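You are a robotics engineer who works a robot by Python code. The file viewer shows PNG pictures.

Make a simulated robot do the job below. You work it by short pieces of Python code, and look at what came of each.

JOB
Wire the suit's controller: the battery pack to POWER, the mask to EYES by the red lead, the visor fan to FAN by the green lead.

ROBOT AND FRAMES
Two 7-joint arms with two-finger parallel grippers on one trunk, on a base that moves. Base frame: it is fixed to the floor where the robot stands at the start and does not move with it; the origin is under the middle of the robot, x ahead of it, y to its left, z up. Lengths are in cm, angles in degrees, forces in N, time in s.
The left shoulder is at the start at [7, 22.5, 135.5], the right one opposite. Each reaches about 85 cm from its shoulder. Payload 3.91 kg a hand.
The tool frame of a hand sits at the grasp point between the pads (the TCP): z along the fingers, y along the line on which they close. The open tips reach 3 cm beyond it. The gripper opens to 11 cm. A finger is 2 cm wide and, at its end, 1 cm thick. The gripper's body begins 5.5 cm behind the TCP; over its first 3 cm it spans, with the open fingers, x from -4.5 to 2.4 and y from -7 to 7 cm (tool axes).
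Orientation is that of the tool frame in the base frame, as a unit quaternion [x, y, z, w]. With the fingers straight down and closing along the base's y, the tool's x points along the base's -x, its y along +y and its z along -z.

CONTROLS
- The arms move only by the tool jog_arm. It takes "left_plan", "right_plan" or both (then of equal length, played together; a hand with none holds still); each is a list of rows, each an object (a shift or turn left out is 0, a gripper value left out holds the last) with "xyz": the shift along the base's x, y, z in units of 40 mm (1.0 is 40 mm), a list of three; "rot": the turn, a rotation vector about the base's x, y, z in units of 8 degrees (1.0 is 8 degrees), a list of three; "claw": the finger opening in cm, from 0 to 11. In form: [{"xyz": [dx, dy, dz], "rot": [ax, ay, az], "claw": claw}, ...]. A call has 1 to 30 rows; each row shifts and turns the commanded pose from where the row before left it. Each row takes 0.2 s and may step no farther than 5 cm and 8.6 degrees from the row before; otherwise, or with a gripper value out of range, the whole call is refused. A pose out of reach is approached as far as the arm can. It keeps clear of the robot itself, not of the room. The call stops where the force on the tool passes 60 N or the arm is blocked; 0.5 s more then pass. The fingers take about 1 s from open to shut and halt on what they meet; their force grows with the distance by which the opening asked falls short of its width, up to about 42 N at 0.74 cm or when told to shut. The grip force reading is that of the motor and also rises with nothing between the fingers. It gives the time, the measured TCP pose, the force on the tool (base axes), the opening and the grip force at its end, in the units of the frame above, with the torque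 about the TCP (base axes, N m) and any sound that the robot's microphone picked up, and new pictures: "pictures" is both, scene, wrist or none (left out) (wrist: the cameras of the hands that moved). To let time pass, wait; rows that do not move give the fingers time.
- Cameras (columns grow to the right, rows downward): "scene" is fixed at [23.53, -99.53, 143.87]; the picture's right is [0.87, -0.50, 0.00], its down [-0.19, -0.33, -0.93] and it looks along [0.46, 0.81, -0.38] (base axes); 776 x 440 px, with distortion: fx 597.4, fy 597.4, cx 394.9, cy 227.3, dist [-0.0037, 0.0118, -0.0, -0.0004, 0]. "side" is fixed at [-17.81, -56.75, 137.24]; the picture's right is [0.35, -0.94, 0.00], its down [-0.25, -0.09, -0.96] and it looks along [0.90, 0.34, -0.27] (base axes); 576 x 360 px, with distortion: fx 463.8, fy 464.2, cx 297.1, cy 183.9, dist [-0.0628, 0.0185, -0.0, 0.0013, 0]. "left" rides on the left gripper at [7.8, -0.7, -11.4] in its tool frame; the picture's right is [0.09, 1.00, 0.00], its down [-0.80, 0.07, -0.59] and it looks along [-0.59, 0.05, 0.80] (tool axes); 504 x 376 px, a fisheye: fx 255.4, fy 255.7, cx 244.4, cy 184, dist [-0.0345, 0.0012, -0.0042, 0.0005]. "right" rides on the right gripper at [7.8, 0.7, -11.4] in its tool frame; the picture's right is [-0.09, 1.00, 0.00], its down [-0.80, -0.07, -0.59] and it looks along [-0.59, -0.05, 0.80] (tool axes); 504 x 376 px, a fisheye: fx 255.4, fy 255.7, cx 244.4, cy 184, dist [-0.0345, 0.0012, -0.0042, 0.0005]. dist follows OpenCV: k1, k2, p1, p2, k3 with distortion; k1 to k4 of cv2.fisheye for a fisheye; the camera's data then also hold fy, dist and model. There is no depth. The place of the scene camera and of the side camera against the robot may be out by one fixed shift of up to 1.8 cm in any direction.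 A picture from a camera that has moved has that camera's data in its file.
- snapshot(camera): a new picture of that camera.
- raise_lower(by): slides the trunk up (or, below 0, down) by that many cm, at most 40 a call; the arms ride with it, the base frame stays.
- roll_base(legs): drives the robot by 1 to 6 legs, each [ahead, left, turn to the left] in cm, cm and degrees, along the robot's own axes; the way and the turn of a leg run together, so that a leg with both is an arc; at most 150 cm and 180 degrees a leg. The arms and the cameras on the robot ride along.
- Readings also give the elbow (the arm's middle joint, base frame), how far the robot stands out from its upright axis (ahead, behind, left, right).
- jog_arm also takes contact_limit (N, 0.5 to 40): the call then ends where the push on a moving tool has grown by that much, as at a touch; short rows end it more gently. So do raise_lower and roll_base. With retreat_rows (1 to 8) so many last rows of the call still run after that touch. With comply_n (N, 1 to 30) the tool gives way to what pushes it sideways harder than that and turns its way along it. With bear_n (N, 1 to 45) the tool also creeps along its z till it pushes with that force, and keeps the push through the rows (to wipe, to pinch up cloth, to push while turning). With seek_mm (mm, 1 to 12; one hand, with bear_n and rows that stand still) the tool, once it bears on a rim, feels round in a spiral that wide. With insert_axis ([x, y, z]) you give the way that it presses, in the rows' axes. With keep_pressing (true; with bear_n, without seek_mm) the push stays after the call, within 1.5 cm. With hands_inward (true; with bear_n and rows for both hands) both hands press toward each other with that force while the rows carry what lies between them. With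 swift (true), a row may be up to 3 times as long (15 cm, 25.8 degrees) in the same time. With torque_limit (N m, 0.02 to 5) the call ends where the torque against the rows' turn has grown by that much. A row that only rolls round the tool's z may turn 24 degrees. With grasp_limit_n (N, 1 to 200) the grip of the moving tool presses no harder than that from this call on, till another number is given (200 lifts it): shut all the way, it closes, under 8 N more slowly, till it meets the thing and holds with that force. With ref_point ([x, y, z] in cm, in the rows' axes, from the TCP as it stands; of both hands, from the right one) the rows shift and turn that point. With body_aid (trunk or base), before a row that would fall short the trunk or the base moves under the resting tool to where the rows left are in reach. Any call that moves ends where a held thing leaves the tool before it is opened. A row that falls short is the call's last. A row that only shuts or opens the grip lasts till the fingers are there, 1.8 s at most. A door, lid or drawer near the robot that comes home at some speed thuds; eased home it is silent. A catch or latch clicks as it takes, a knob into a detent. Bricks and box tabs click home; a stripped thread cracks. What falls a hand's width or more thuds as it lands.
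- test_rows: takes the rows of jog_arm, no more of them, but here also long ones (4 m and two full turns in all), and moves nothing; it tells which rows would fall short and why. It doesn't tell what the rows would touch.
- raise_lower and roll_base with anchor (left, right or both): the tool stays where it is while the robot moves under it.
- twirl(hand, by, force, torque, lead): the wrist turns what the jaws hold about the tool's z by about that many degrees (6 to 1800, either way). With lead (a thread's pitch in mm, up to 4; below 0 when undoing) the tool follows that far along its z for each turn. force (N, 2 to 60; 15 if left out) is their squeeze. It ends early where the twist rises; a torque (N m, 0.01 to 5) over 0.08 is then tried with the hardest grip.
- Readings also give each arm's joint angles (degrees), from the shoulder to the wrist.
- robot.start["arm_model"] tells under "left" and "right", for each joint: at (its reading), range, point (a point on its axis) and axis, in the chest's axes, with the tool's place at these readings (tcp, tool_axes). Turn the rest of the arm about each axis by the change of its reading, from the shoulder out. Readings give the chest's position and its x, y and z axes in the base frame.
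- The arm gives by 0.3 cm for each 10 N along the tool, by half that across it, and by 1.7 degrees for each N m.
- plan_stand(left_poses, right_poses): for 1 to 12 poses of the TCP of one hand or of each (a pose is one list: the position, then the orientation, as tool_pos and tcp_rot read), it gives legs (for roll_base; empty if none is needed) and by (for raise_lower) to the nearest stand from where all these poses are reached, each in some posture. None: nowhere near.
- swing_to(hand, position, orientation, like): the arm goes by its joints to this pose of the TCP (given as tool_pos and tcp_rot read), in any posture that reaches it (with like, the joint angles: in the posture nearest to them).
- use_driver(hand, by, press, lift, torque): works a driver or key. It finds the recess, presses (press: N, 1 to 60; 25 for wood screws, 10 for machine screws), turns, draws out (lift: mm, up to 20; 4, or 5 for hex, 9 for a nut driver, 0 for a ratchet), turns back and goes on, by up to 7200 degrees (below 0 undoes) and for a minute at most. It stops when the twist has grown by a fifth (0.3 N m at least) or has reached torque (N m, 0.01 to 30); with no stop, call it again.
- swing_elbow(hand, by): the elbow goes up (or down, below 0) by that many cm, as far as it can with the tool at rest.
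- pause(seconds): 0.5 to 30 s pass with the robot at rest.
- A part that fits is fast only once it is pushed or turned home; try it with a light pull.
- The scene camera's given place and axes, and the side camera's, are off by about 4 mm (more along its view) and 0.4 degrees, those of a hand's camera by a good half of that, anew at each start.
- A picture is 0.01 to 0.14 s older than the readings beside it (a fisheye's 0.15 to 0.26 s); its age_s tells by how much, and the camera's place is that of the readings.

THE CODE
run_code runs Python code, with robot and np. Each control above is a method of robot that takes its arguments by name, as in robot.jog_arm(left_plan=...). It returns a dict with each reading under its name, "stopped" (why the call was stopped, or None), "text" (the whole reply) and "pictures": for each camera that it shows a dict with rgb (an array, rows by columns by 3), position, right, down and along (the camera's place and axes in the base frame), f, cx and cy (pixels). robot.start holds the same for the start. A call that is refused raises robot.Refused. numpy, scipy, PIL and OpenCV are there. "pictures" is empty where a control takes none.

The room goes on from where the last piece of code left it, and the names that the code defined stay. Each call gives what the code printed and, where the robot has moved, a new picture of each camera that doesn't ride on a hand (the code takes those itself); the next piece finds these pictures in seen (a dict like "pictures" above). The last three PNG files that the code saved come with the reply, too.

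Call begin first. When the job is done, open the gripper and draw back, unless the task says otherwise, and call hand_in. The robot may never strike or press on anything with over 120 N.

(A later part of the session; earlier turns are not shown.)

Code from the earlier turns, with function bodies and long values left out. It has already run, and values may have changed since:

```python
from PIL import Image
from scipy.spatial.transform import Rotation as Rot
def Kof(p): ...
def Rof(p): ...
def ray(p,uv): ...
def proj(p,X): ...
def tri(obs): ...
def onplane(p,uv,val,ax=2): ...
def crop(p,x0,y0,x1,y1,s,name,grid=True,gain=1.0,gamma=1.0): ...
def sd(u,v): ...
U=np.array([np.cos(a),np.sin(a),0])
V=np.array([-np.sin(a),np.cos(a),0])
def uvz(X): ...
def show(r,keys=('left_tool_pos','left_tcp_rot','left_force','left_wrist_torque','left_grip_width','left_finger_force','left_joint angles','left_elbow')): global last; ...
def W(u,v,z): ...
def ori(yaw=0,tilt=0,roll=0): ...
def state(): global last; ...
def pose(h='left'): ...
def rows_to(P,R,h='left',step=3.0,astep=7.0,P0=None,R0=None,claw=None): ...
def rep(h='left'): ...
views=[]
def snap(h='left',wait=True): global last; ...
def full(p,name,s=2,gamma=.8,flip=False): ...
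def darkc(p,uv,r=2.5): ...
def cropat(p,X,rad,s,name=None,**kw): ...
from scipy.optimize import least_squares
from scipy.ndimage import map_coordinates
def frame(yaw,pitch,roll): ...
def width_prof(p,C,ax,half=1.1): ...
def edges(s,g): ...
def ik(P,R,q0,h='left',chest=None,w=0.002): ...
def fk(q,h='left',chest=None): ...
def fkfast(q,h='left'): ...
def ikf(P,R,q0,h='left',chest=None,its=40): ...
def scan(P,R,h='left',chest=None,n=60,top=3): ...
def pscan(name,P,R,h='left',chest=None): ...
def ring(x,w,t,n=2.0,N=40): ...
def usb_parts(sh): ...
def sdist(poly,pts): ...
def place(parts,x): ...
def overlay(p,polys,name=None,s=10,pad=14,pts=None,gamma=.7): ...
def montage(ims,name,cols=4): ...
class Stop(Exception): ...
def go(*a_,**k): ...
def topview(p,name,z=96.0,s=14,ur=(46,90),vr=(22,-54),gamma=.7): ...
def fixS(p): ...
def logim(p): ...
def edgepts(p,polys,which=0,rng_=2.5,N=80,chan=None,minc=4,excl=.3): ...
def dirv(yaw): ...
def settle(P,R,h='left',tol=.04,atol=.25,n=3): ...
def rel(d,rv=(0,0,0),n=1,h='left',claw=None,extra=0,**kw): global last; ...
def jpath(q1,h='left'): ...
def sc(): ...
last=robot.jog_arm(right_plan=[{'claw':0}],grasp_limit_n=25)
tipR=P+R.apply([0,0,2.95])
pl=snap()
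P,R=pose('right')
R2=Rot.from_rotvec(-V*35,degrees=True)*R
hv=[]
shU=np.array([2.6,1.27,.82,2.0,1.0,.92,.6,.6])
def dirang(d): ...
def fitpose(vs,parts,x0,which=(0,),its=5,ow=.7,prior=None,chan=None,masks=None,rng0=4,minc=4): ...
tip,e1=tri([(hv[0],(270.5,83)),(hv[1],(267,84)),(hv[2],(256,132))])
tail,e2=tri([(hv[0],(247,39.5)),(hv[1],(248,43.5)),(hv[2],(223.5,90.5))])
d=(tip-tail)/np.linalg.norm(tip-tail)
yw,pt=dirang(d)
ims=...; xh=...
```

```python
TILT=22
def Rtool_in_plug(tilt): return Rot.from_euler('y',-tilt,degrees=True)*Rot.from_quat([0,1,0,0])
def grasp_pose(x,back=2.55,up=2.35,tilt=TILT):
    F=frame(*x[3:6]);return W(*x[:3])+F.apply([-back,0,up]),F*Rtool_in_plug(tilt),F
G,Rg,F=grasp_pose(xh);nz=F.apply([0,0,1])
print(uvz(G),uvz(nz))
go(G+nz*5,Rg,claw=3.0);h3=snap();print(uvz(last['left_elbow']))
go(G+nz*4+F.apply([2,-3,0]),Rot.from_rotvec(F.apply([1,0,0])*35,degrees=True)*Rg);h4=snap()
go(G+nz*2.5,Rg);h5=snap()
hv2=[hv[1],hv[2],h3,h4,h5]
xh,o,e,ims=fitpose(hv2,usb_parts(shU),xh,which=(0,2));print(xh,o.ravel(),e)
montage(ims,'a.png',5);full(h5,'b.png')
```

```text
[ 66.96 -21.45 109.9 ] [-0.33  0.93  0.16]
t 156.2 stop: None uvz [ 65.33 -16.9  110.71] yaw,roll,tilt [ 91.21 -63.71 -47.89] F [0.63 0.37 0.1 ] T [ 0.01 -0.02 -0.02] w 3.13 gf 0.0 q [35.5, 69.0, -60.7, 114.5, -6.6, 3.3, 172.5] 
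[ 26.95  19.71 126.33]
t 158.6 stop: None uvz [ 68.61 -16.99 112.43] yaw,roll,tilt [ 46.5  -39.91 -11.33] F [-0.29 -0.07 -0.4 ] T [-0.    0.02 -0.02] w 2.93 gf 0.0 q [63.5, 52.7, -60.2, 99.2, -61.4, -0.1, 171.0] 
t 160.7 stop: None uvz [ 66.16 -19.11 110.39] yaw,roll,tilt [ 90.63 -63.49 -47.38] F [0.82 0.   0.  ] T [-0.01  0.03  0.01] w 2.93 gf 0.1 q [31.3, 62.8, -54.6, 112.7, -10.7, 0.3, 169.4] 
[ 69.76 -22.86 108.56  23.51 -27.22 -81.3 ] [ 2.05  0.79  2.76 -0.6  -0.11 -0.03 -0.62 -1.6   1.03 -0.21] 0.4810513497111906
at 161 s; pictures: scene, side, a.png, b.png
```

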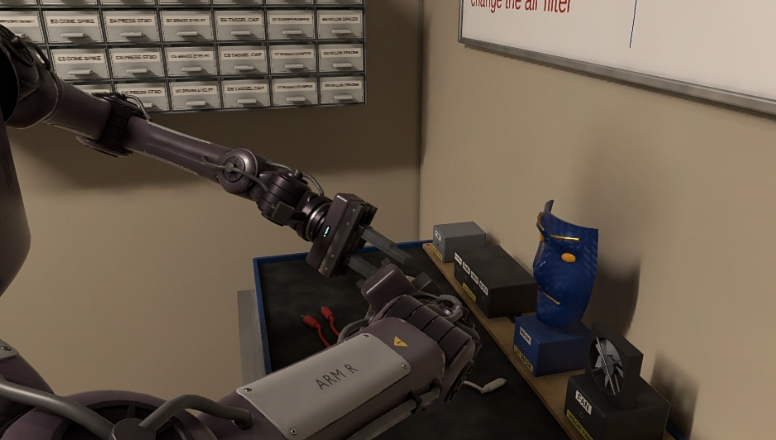

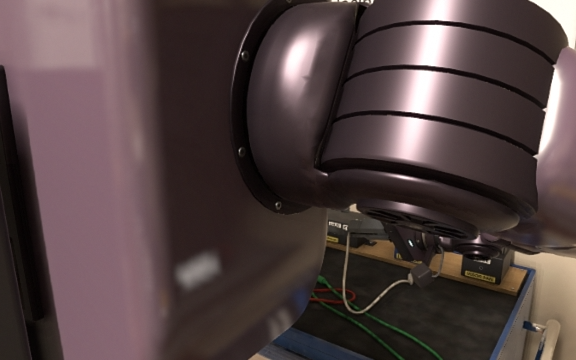

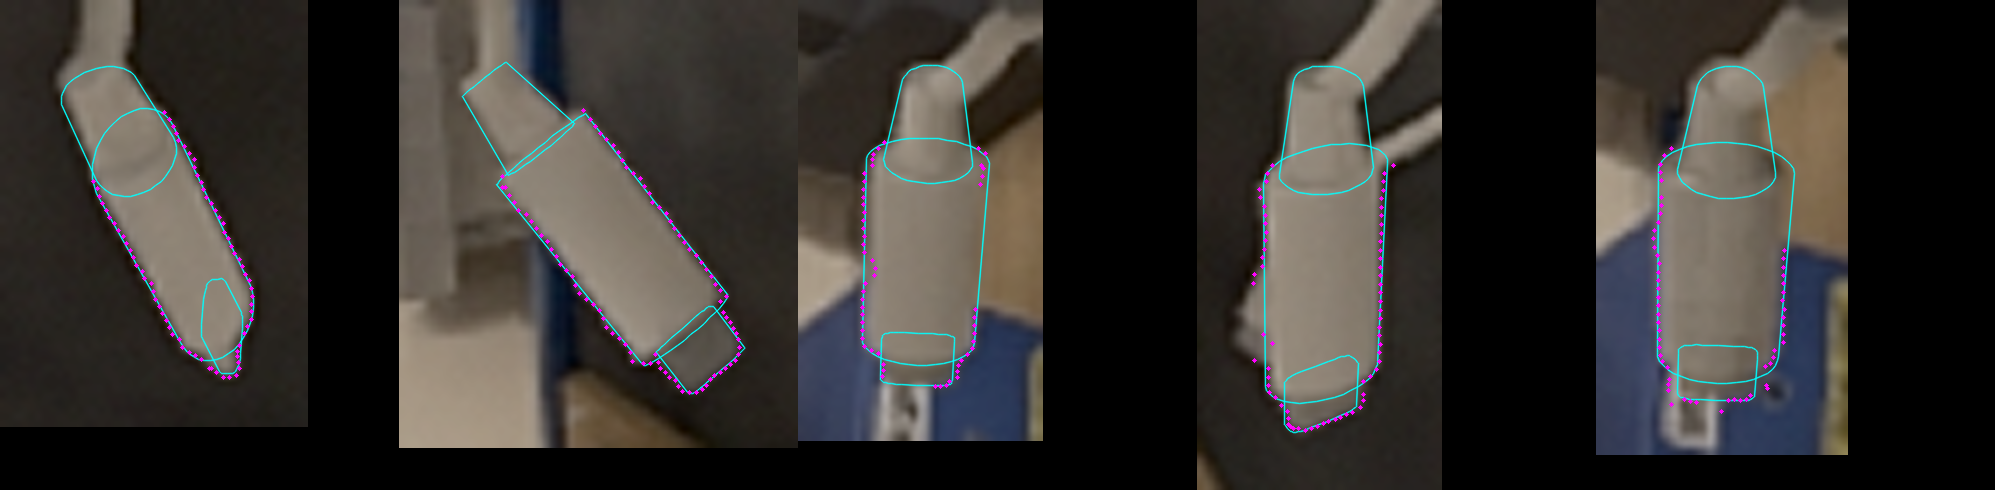

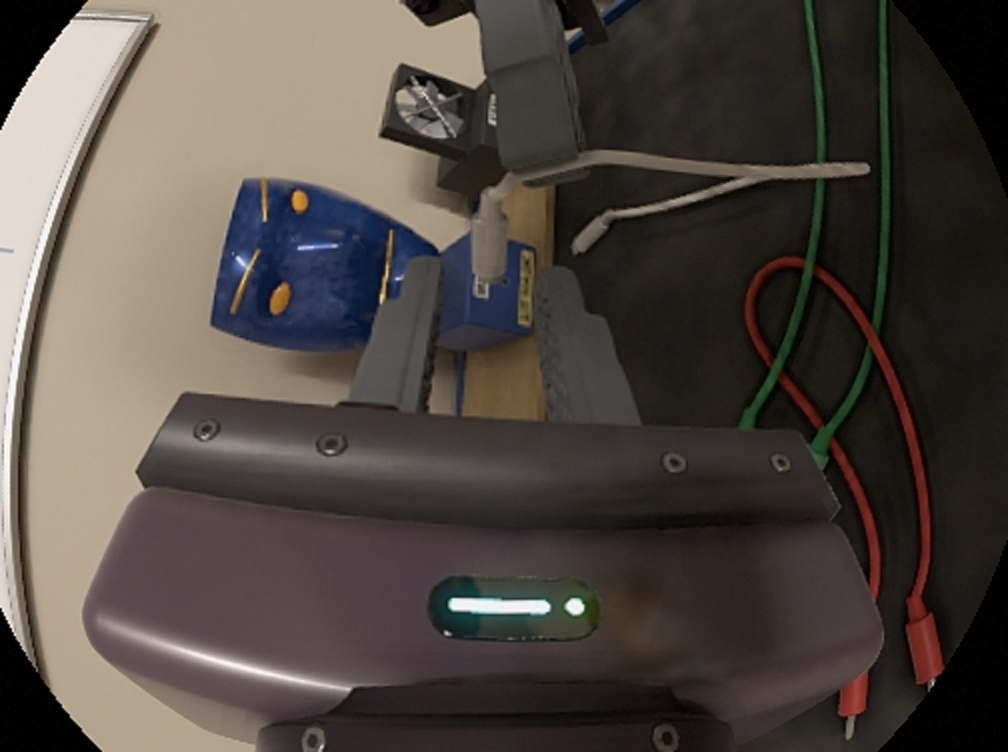

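```python
G,Rg,F=grasp_pose(xh);nz=F.apply([0,0,1])
go(G+nz*1.2,Rg,claw=2.5,step=.6,contact_limit=4)
go(G,Rg,step=.4,contact_limit=4);settle(G,Rg,n=1)
h6=snap();rep('right')
crop(h6,190,80,310,200,8,'a.png',gamma=.7)
overlay(h6,[proj(h6,q) for q in place(usb_parts(shU),xh)],'b.png',s=10,pad=25)
```

```text
t 163.6 stop: None uvz [ 66.4  -20.31 110.12] yaw,roll,tilt [ 95.52 -61.7  -51.73] F [ 0.03 -0.51  0.9 ] T [-0.01  0.02  0.04] w 2.65 gf 0.0 q [31.2, 60.5, -54.4, 112.2, -11.0, -1.2, 171.2] 
t 165.7 stop: None uvz [ 66.9  -21.75 110.12] yaw,roll,tilt [ 94.76 -61.5  -51.72] F [-0.03  0.51 -0.4 ] T [-0.01  0.01  0.01] w 2.72 gf 0.0 q [32.3, 57.8, -54.7, 111.1, -12.4, -2.2, 170.8] 
t 166.7 stop: None uvz [ 66.79 -21.55 110.01] yaw,roll,tilt [ 94.64 -61.43 -50.93] F [ 0.32 -0.02  0.3 ] T [ 0.02  0.03 -0.02] w 2.31 gf 0.1 q [32.2, 57.9, -54.6, 111.1, -12.4, -2.7, 170.8] 
t 167.2 stop: None uvz [ 64.69 -26.96 110.09] yaw,roll,tilt [73.71 52.77 71.66] F [-0.44  0.51 -0.4 ] T [-0.02  0.03 -0.03] w 0.29 gf 21.8 q [61.9, 40.2, -83.8, 87.5, -17.5, 35.8, 108.7]
at 167 s; pictures: scene, side, a.png, b.png
```

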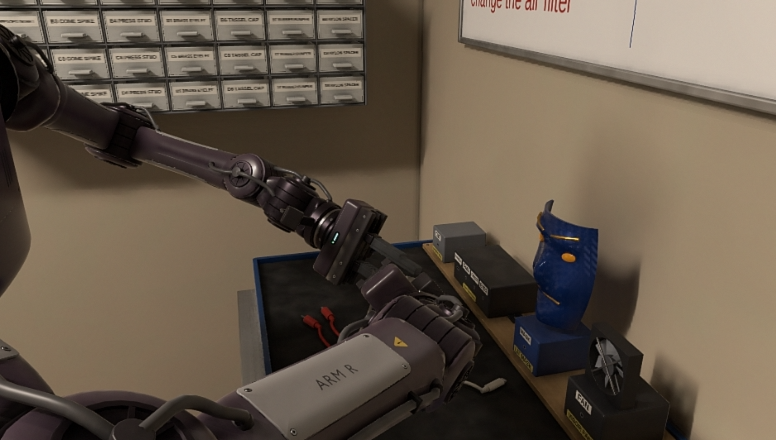

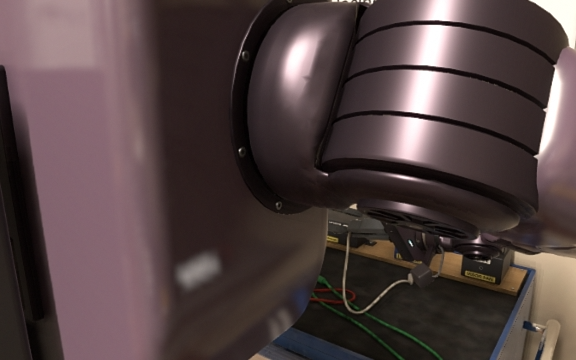

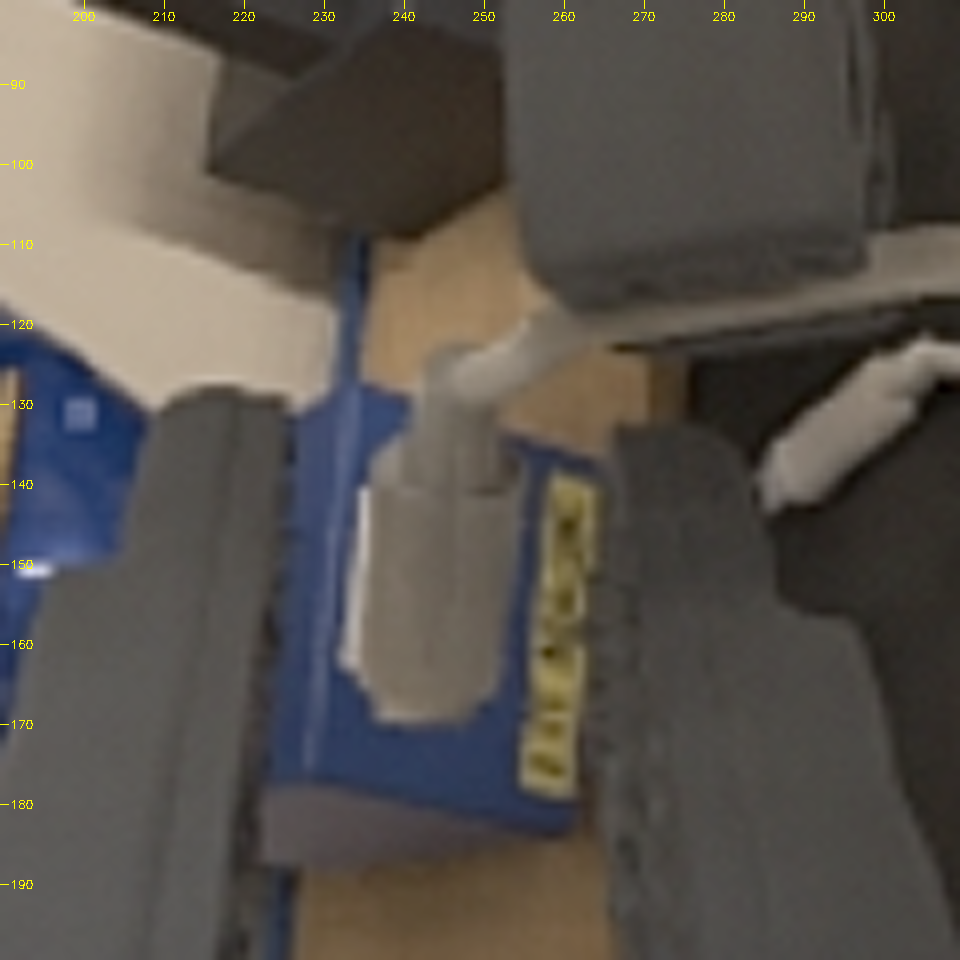

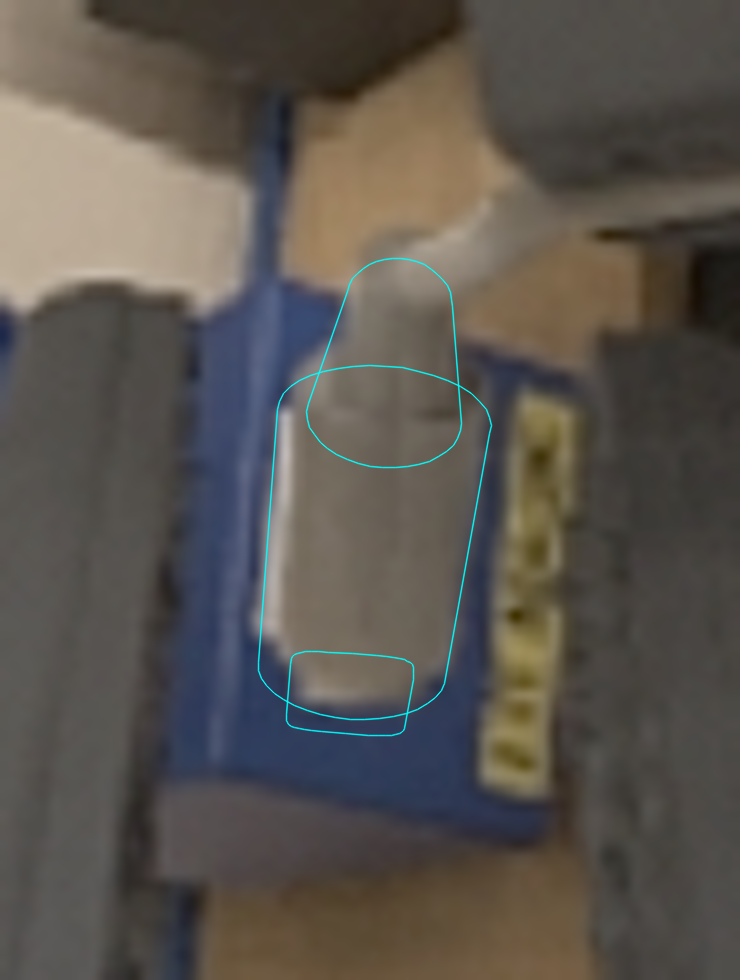

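```python
last=robot.jog_arm(left_plan=[{'claw':1.7}]);rep()
last=robot.jog_arm(left_plan=[{'claw':0}],grasp_limit_n=7);rep()
h7=snap()
last=robot.jog_arm(left_plan=[{'claw':0},{},{}],grasp_limit_n=30);rep()
h8=snap();rep();rep('right')
def cr(p,x0=215,y0=110,x1=280,y1=190,s=8,gamma=.7):
    crop(p,x0,y0,x1,y1,s,'tmp.jpg',gamma=gamma);return np.array(Image.open('tmp.jpg'))
montage([cr(h7),cr(h8)],'a.png')
```

```text
t 168.7 stop: None uvz [ 66.83 -21.5  109.9 ] yaw,roll,tilt [ 94.97 -61.42 -51.34] F [ 1.05 -1.28 -0.2 ] T [ 0.02 -0.01  0.02] w 1.69 gf 0.1 q [33.6, 58.5, -56.6, 111.2, -11.2, -2.5, 171.4] 
t 169.5 stop: None uvz [ 66.86 -21.47 109.94] yaw,roll,tilt [ 94.97 -61.42 -51.34] F [ 0.49 -0.7  -1.5 ] T [-0.    0.01 -0.02] w 1.07 gf 15.4 q [33.6, 58.5, -56.5, 111.1, -11.4, -2.4, 171.7] 
t 170.7 stop: None uvz [ 66.81 -21.46 110.05] yaw,roll,tilt [ 95.13 -61.2  -51.58] F [ 0.09  0.85 -0.4 ] T [0.04 0.02 0.03] w 1.07 gf 23.9 q [33.7, 58.4, -56.4, 111.1, -11.4, -2.5, 171.7] 
t 171.2 stop: None uvz [ 66.81 -21.46 110.06] yaw,roll,tilt [ 95.13 -61.2  -51.58] F [0.38 0.92 0.1 ] T [-0.01  0.01  0.  ] w 1.07 gf 24.5 q [33.7, 58.4, -56.5, 111.1, -11.4, -2.5, 171.7] 
t 171.2 stop: None uvz [ 64.7  -26.97 110.09] yaw,roll,tilt [73.61 52.91 71.55] F [ 0.46 -0.19  0.1 ] T [-0.02  0.    0.  ] w 0.29 gf 22.2 q [61.9, 40.3, -83.8, 87.6, -17.6, 35.8, 108.8]
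at 171 s; pictures: scene, side, a.png
```

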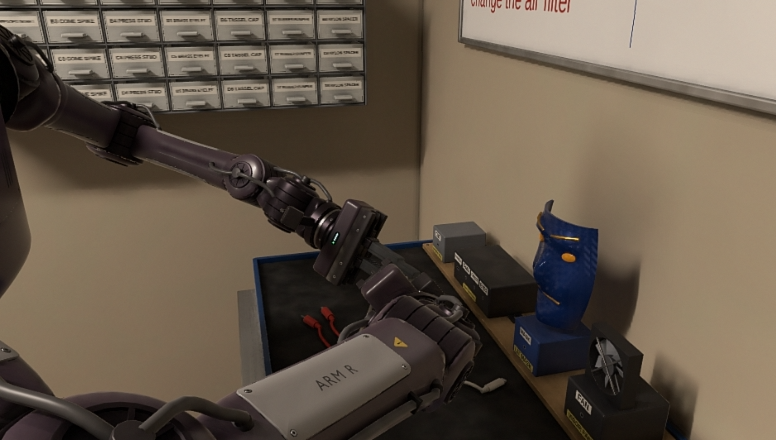

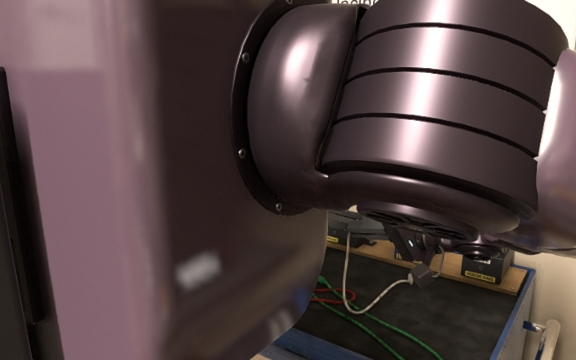

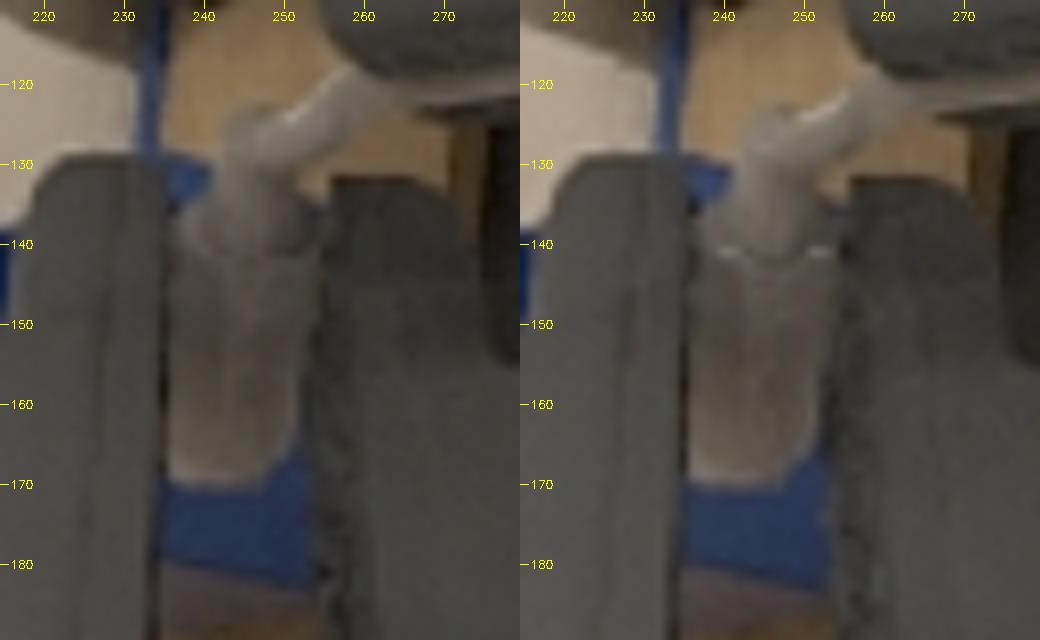

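```python
last=robot.jog_arm(right_plan=[{'claw':1.6}]);rep('right')
P,R=pose('right');go(P+R.apply([0,0,-5]),R,h='right',step=1)
P,R=pose('right');go(P+W(-2,-6,4),R,h='right',step=2)
go(W(68,-14,110),ori(-10,22,-25),step=1.5,astep=5)
h9=snap();full(h9,'a.png');montage([cr(h8),cr(h9)],'b.png')
```

```text
t 172.0 stop: None uvz [ 64.64 -26.95 110.14] yaw,roll,tilt [73.72 53.04 71.57] F [-0.63  0.05 -0.8 ] T [-0.02  0.01  0.01] w 1.6 gf 0.0 q [62.0, 40.3, -83.7, 87.6, -17.6, 35.8, 108.9] 
t 173.8 stop: None uvz [ 64.58 -31.94 110.99] yaw,roll,tilt [73.72 53.04 71.57] F [-0.44 -0.32 -0.3 ] T [0.03 0.03 0.  ] w 1.6 gf 0.0 q [62.1, 47.1, -82.4, 89.9, -19.5, 40.3, 108.2] 
t 175.4 stop: None uvz [ 62.65 -37.9  115.  ] yaw,roll,tilt [73.72 53.04 71.57] F [-0.15  0.58  0.2 ] T [-0.03 -0.02 -0.02] w 1.6 gf 0.1 q [62.9, 59.0, -78.8, 98.2, -22.3, 44.3, 110.0] 
t 179.1 stop: None uvz [ 67.89 -13.91 109.97] yaw,roll,tilt [-10.05 -24.86  22.05] F [-0.12  0.07  0.3 ] T [-0.05 -0.   -0.03] w 1.07 gf 24.3 q [70.0, 54.5, -69.4, 99.0, -63.9, -2.1, 124.2]
at 180 s; pictures: scene, side, a.png, b.png
```

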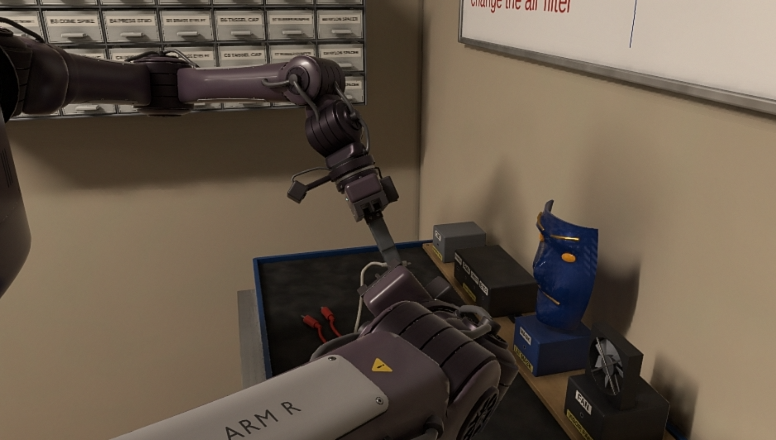

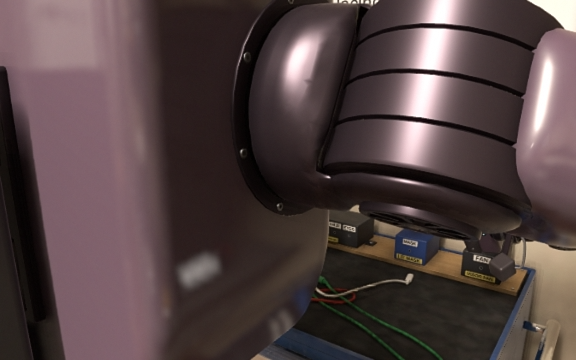

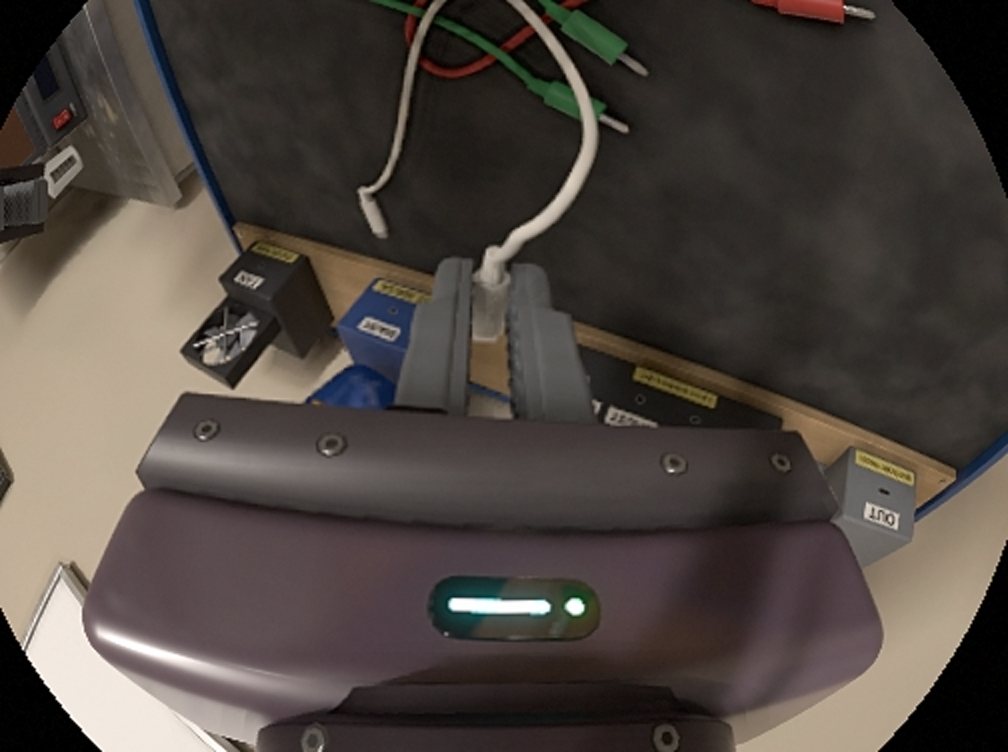

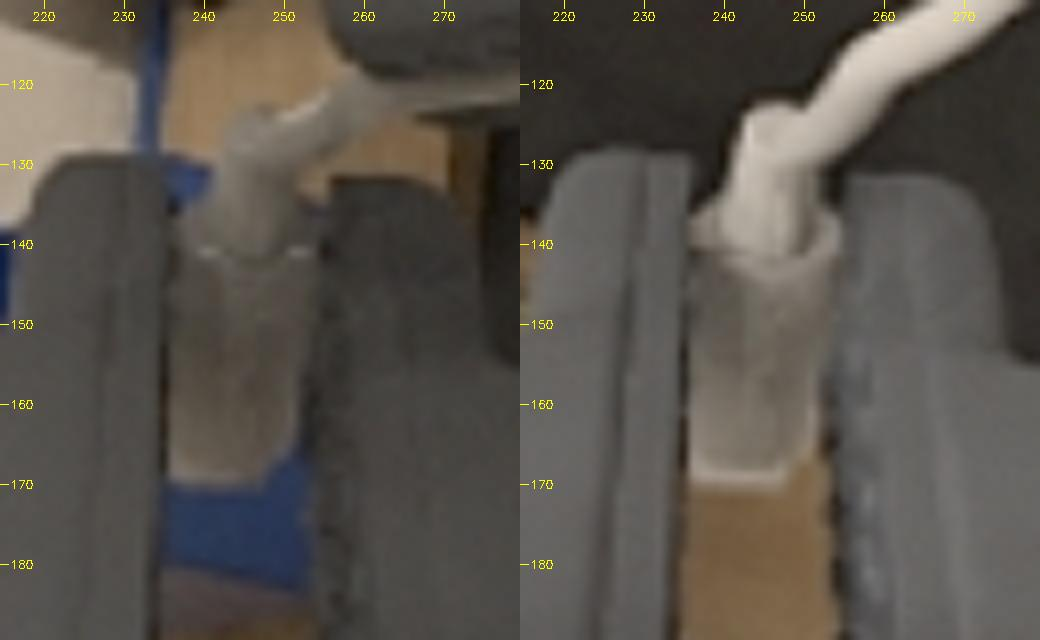

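```python
go(W(50,-44,112),ori(30,20,60),h='right')
print(uvz(last['right_elbow']))
def snapS():
    p=sc();p['tcp'],p['R']=pose('left');return p
sv=[]
go(W(68,-25,110),ori(-17,22,0),step=2,astep=5);snap();sv.append(snapS())
go(W(66,-25,110),ori(-95,22,0),step=2,astep=5);snap();sv.append(snapS())
for p,n in zip(sv,['a.png','b.png']): cropat(p,p['tcp']+p['R'].apply([0,0,2.5]),35,13,n,gamma=.7)
```

```text
t 181.1 stop: None uvz [ 49.97 -44.01 111.89] yaw,roll,tilt [30.21 59.91 20.27] F [ 0.24 -0.14  0.6 ] T [-0.01  0.02  0.  ] w 1.6 gf 0.0 q [65.6, 77.7, -81.4, 118.5, -41.3, 39.5, 121.0] 
[ 26.53 -81.56 132.66]
t 182.8 stop: None uvz [ 68.01 -25.28 110.1 ] yaw,roll,tilt [-17.46   0.26  21.98] F [-0.41 -0.41 -0.7 ] T [0.   0.03 0.  ] w 1.07 gf 24.4 q [87.6, 26.8, -88.6, 92.7, -75.4, -18.6, 135.8] 
t 187.6 stop: None uvz [ 65.96 -24.91 109.99] yaw,roll,tilt [-94.75  -0.27  22.04] F [ 0.22 -0.05 -0.1 ] T [-0.02  0.01  0.  ] w 1.07 gf 24.2 q [95.7, 29.8, -100.1, 84.5, -65.5, 19.3, 54.0]
at 188 s; pictures: scene, side, a.png, b.png
```

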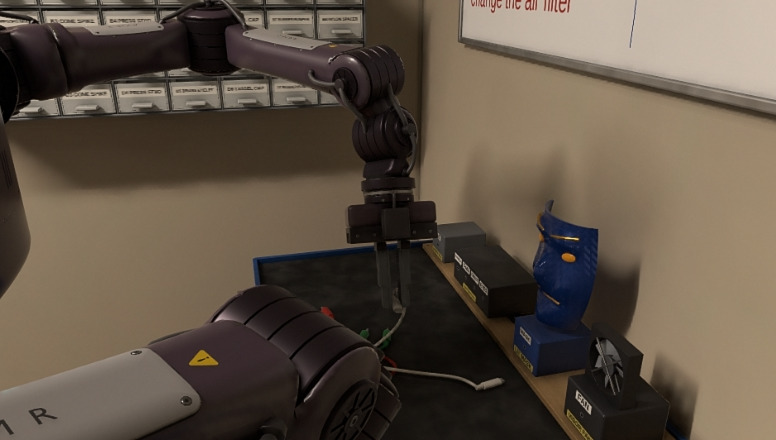

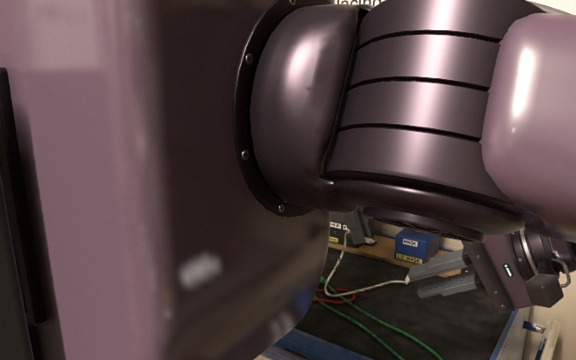

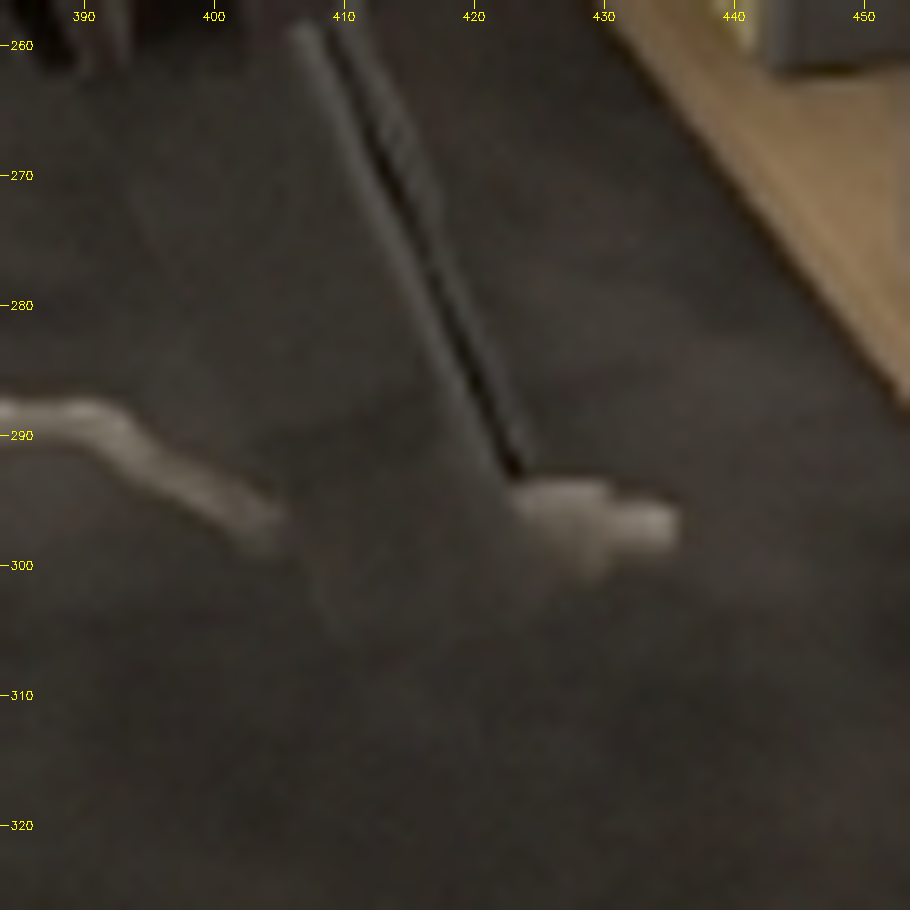

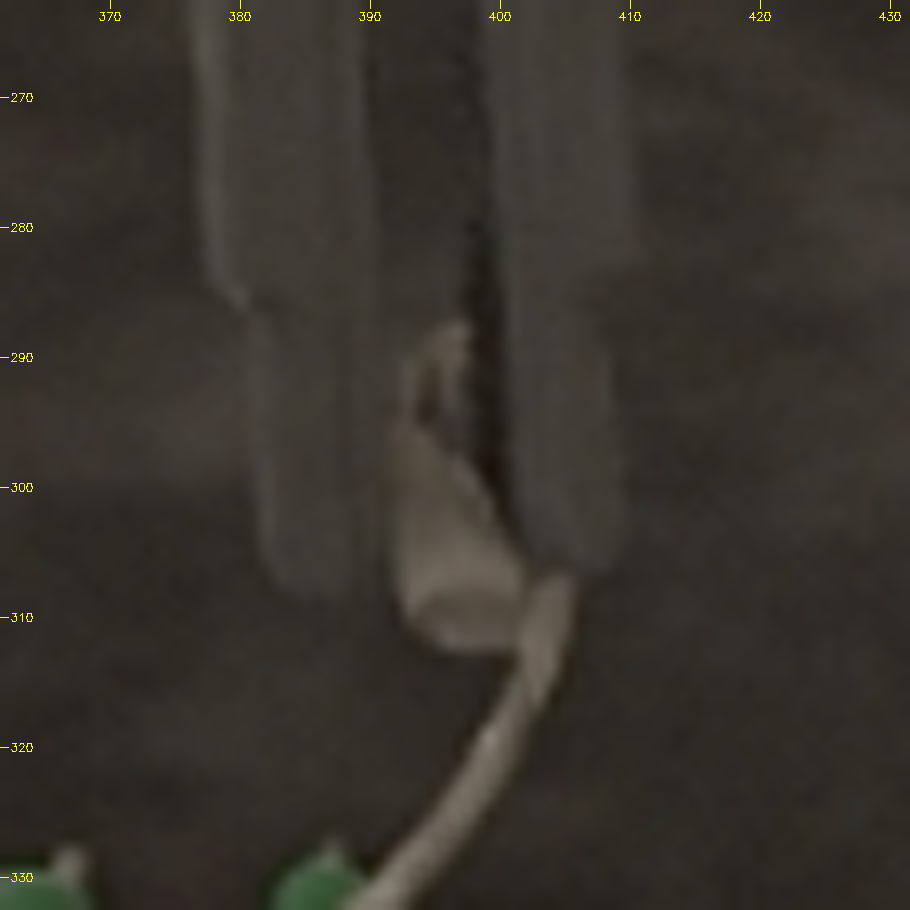

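```python
def inhand(parts,y,p,tilt=TILT):
    # y: body front (fwd,left,up) from TCP in the level frame, yaw,pitch,roll
    Lv=p['R']*Rtool_in_plug(tilt).inv()
    Rr_=Rot.from_euler('z',y[3],degrees=True)*Rot.from_euler('y',-y[4],degrees=True)*Rot.from_euler('x',y[5],degrees=True)
    return [p['tcp']+Lv.apply(Rr_.apply(q)+np.array(y[:3])) for q in parts]
Lv=h6['R']*Rtool_in_plug(TILT).inv()
print(Lv.inv().apply(W(*xh[:3])-h6['tcp']),(Lv.inv()*frame(*xh[3:])).as_euler('ZYX',degrees=True))
shU=np.array([2.6,1.2,.8,2.0,1.0,.8,.55,.65])
hl=views[-1]
y=np.array([2.45,0.08,-2.55,0,0,-6])
ims=[overlay(p,[proj(p,q) for q in inhand(usb_parts(shU),y,p)],s=s_,pad=8) for p,s_ in [(h9,11),(hl,11),(sv[0],14),(sv[1],14)]]
montage(ims,'a.png')
```

```text
[ 2.62 -0.1  -2.42] [-0.07  0.39 -0.28]
at 188 s; pictures: none, as the robot has not moved
```

```python
print(Image.open('a.png').size,[i.shape for i in ims])
montage(ims,'b.png',2)
```

```text
(2744, 726) [(726, 429, 3), (726, 429, 3), (336, 686, 3), (504, 420, 3)]
at 188 s; pictures: b.png
```

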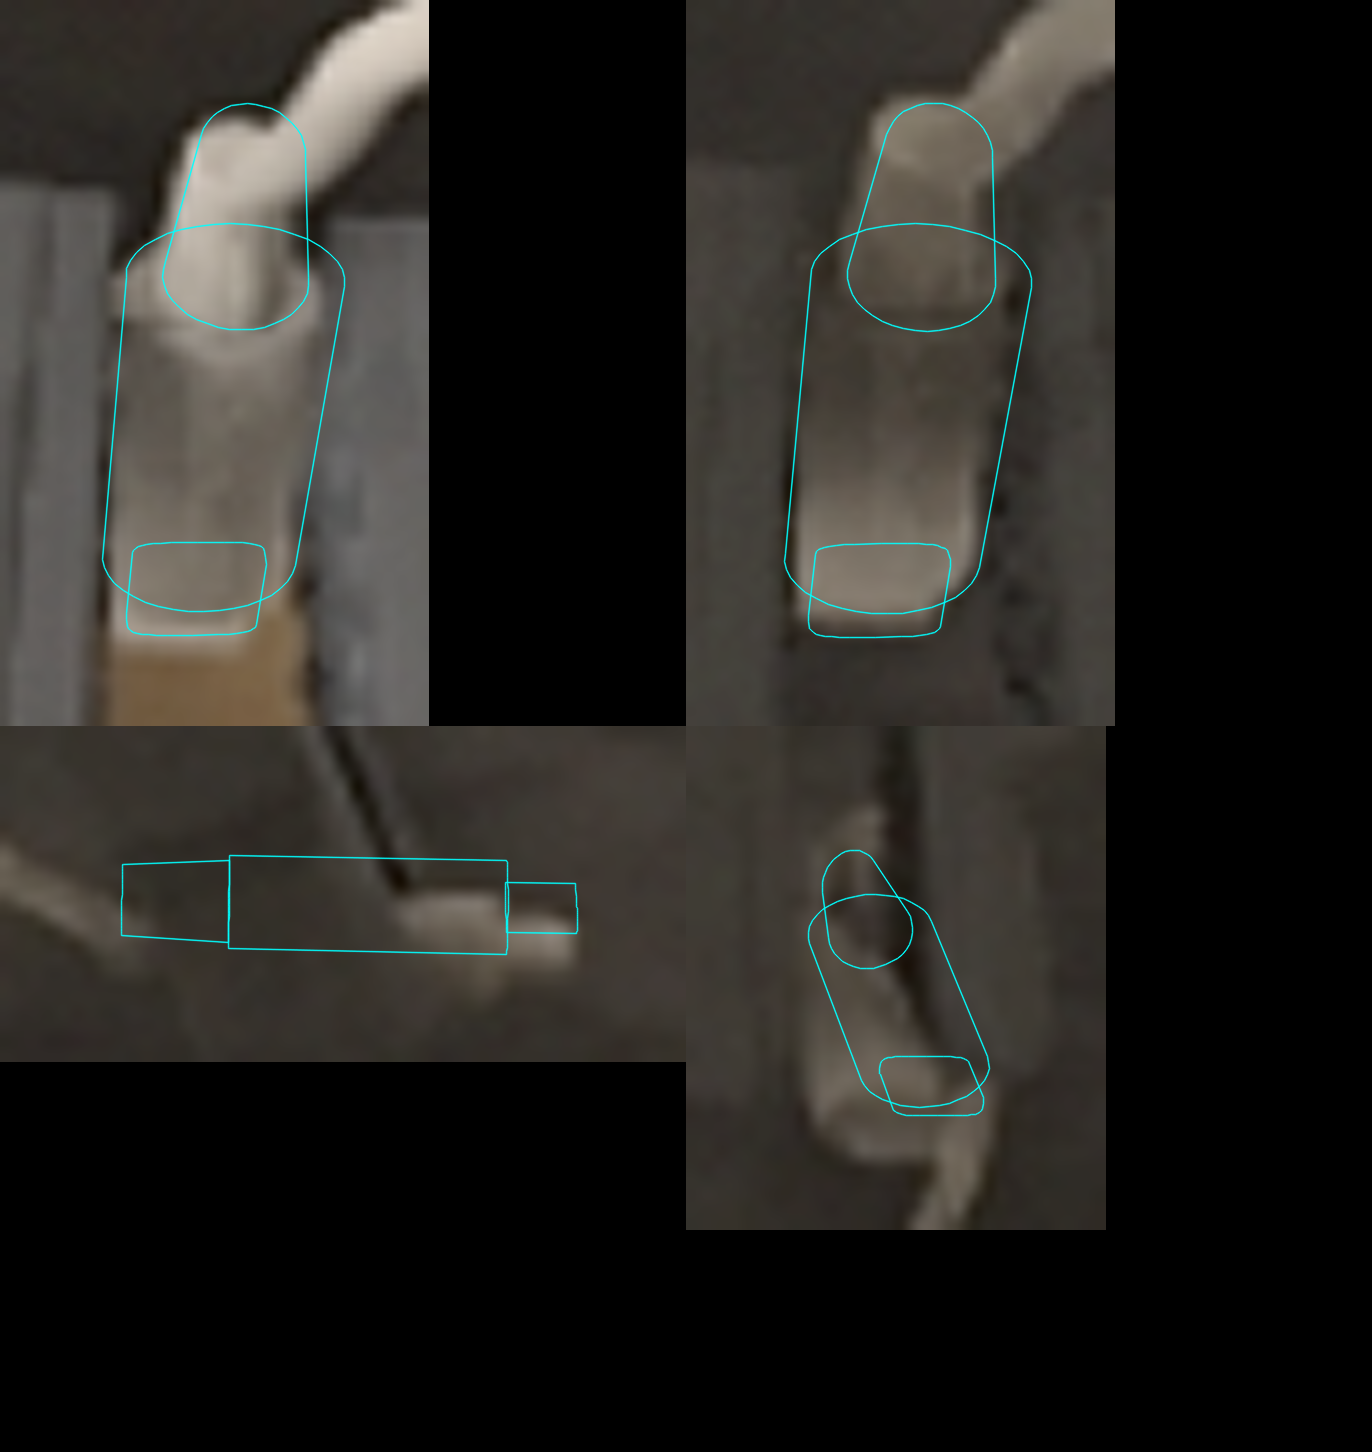

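```python
for i,p in enumerate(views):
    Rm=p['R'].as_matrix();c=Rm.T@(p['position']-p['tcp'])
    if c[1]<0: print(i,c,Rot.from_matrix(Rm.T@Rof(p)).as_euler('zyx',degrees=True),proj(p,p['tcp']+p['R'].apply([-1,0,3]))[0])
montage([cr(h9),cr(hl)],'a.png')
```

```text
0 [  7.88  -0.63 -11.31] [ 83.47 -36.27  -3.93] [241.32 163.66]
1 [  7.73  -0.74 -11.35] [ 83.72 -36.34  -3.66] [244.15 161.34]
2 [  7.8  -0.6 -11.4] [ 84.   -36.34  -3.59] [242.1 161.7]
3 [  7.69  -0.44 -11.36] [ 83.81 -36.22  -3.72] [239.41 160.83]
4 [  7.73  -0.8  -11.44] [ 83.75 -36.27  -3.86] [244.26 160.89]
5 [  7.73  -0.59 -11.43] [ 83.85 -36.28  -3.57] [242.13 160.79]
6 [  7.6   -0.79 -11.37] [ 83.59 -36.35  -3.97] [243.99 159.31]
7 [  7.69  -0.81 -11.42] [ 83.74 -36.43  -3.75] [245.05 159.92]
8 [  7.74  -0.76 -11.31] [ 83.6  -36.17  -3.84] [243.74 162.39]
9 [  7.62  -0.57 -11.43] [ 83.65 -36.2   -3.84] [241.02 159.5 ]
10 [  7.79  -0.6  -11.43] [ 83.64 -36.23  -3.74] [241.66 161.82]
11 [  7.77  -0.62 -11.3 ] [ 83.74 -36.26  -3.52] [242.81 162.49]
12 [  7.72  -0.81 -11.42] [ 83.8  -36.29  -3.59] [245.54 160.91]
13 [  7.9   -0.58 -11.36] [ 83.76 -36.45  -3.7 ] [241.5  162.65]
14 [  7.7   -0.7  -11.34] [ 83.71 -36.44  -3.85] [242.88 160.47]
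15 [  7.66  -0.69 -11.51] [ 83.83 -36.26  -3.58] [243.67 159.43]
16 [  7.66  -0.91 -11.31] [ 83.78 -36.31  -3.79] [246.33 160.96]
17 [  7.74  -0.72 -11.36] [ 83.6  -36.24  -3.79] [243.35 161.65]
18 [  7.79  -0.79 -11.48] [ 83.69 -36.28  -3.72] [244.54 161.3 ]
19 [  7.74  -0.71 -11.56] [ 83.68 -36.28  -3.82] [243.08 159.97]
20 [  7.82  -0.64 -11.39] [ 83.57 -36.3   -3.84] [241.83 162.04]
25 [  7.8   -0.78 -11.33] [ 83.78 -36.34  -3.59] [244.96 162.46]
28 [  7.74  -0.59 -11.3 ] [ 83.67 -36.32  -3.68] [241.86 161.69]
29 [  7.77  -0.68 -11.27] [ 83.68 -36.3   -3.49] [243.83 162.56]
30 [  7.66  -0.57 -11.37] [ 83.73 -36.32  -3.6 ] [241.95 160.17]
31 [  7.67  -0.62 -11.33] [ 83.66 -36.37  -3.72] [242.2  160.27]
32 [  7.62  -0.64 -11.47] [ 83.54 -36.21  -4.  ] [241.48 159.28]
33 [  7.76  -0.73 -11.35] [ 83.82 -36.34  -3.68] [243.92 161.63]
34 [  7.72  -0.54 -11.43] [ 83.78 -36.39  -3.61] [241.31 160.01]
35 [  7.68  -0.73 -11.29] [ 83.8  -36.21  -3.71] [243.78 161.63]
36 [  7.72  -0.72 -11.4 ] [ 83.61 -36.17  -3.83] [243.19 161.41]
37 [  7.71  -0.63 -11.29] [ 83.81 -36.27  -3.66] [242.42 161.66]
38 [  7.75  -0.63 -11.52] [ 83.87 -36.28  -3.59] [242.76 160.32]
39 [  7.8   -0.73 -11.39] [ 83.62 -36.36  -3.81] [243.48 161.66]
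40 [  7.75  -0.69 -11.32] [ 83.67 -36.14  -3.88] [242.54 162.5 ]
at 188 s; pictures: a.png
```

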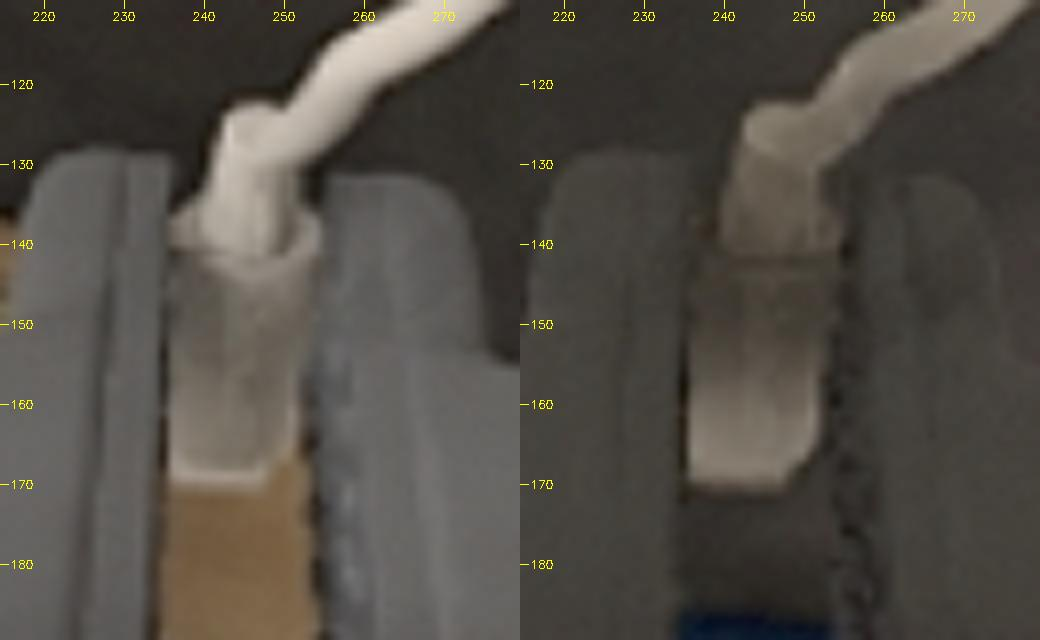

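```python
Lv_=[p for p in views if (p['R'].as_matrix().T@(p['position']-p['tcp']))[1]<0]
CT=np.mean([p['R'].as_matrix().T@(p['position']-p['tcp']) for p in Lv_],0)
CR=Rot.from_matrix([p['R'].as_matrix().T@Rof(p) for p in Lv_]).mean()
def fuse(p):
    p=dict(p)
    Rc=Rot.from_matrix([(p['R']*CR).as_matrix(),Rof(p)]).mean()
    pos=.5*(p['position']+p['tcp']+p['R'].apply(CT))
    M=Rc.as_matrix();p['right'],p['down'],p['along']=M.T;p['position']=pos
    p['R']=Rc*CR.inv();p['tcp']=pos-p['R'].apply(CT);return p
def lsnap(): return fuse(snap())
for p in (h9,hl,h8):
    g=p['rgb'].astype(float);g=g.mean(2) if p is hl else (g[...,2] if p is h9 else g[...,0])
    xs=np.arange(238,247);ys=[]
    for x_ in xs:
        t=np.arange(167.5,173,.05);v=map_coordinates(g,[t,np.full_like(t,x_)],order=3);ys.append(t[np.argmin(np.gradient(v))])
    print(np.array(ys),np.polyfit(xs-242,ys,1))
hf=fuse(hl)
for ro in (0,-4,-8):
    y=np.array([2.45,0.05,-2.55,0,0,ro]);e=proj(hf,inhand([np.array([[.65,-.3,.125],[.65,.3,.125]])],y,hf)[0]);print(ro,e.mean(0),(e[1,1]-e[0,1])/(e[1,0]-e[0,0]))
```

```text
[169.75 169.75 169.75 169.8  169.8  169.8  169.8  169.85 169.85] [  0.01 169.79]
[169.55 169.65 169.55 169.55 169.65 169.65 169.65 168.95 169.5 ] [ -0.03 169.52]
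[169.7  169.7  169.7  169.8  169.8  169.95 169.85 169.85 171.15] [  0.11 169.94]
0 [242.53 170.02] 0.07375036370895573
-4 [242.65 170.03] 0.01607093368647043
-8 [242.78 170.03] -0.0418761999180639
at 188 s; pictures: none, as the robot has not moved
```

```python
yIn=np.array([2.42,0.01,-2.56,0,0,-4.5])
go(W(70,-18,112),ori(-20,22,0),step=1.5,astep=6)
go(W(74,-4,118),ori(0,25,-10),step=1.2)
go(W(74,6,125),ori(0,30,-15),step=1.0)
pl=lsnap();full(pl,'a.png')
```

```text
t 191.2 stop: None uvz [ 69.88 -17.95 111.94] yaw,roll,tilt [-20.21  -0.02  22.11] F [-0.24 -0.68 -0.3 ] T [-0.06  0.03  0.01] w 1.07 gf 24.0 q [93.6, 37.9, -93.5, 94.9, -70.4, -10.7, 125.7] 
t 194.9 stop: None uvz [ 74.03  -4.04 117.88] yaw,roll,tilt [ 0.05 -9.85 25.17] F [ 0.27 -0.24 -0.1 ] T [-0.01  0.01 -0.01] w 1.07 gf 24.6 q [94.9, 53.4, -86.3, 88.6, -71.5, -4.5, 127.0] 
t 198.0 stop: None uvz [ 74.08   6.17 125.09] yaw,roll,tilt [  0.06 -14.8   29.73] F [ 0.02 -0.1   0.2 ] T [0.03 0.02 0.  ] w 1.07 gf 24.8 q [101.2, 63.8, -83.6, 82.4, -73.9, 5.2, 115.1]
at 198 s; pictures: scene, side, a.png
```

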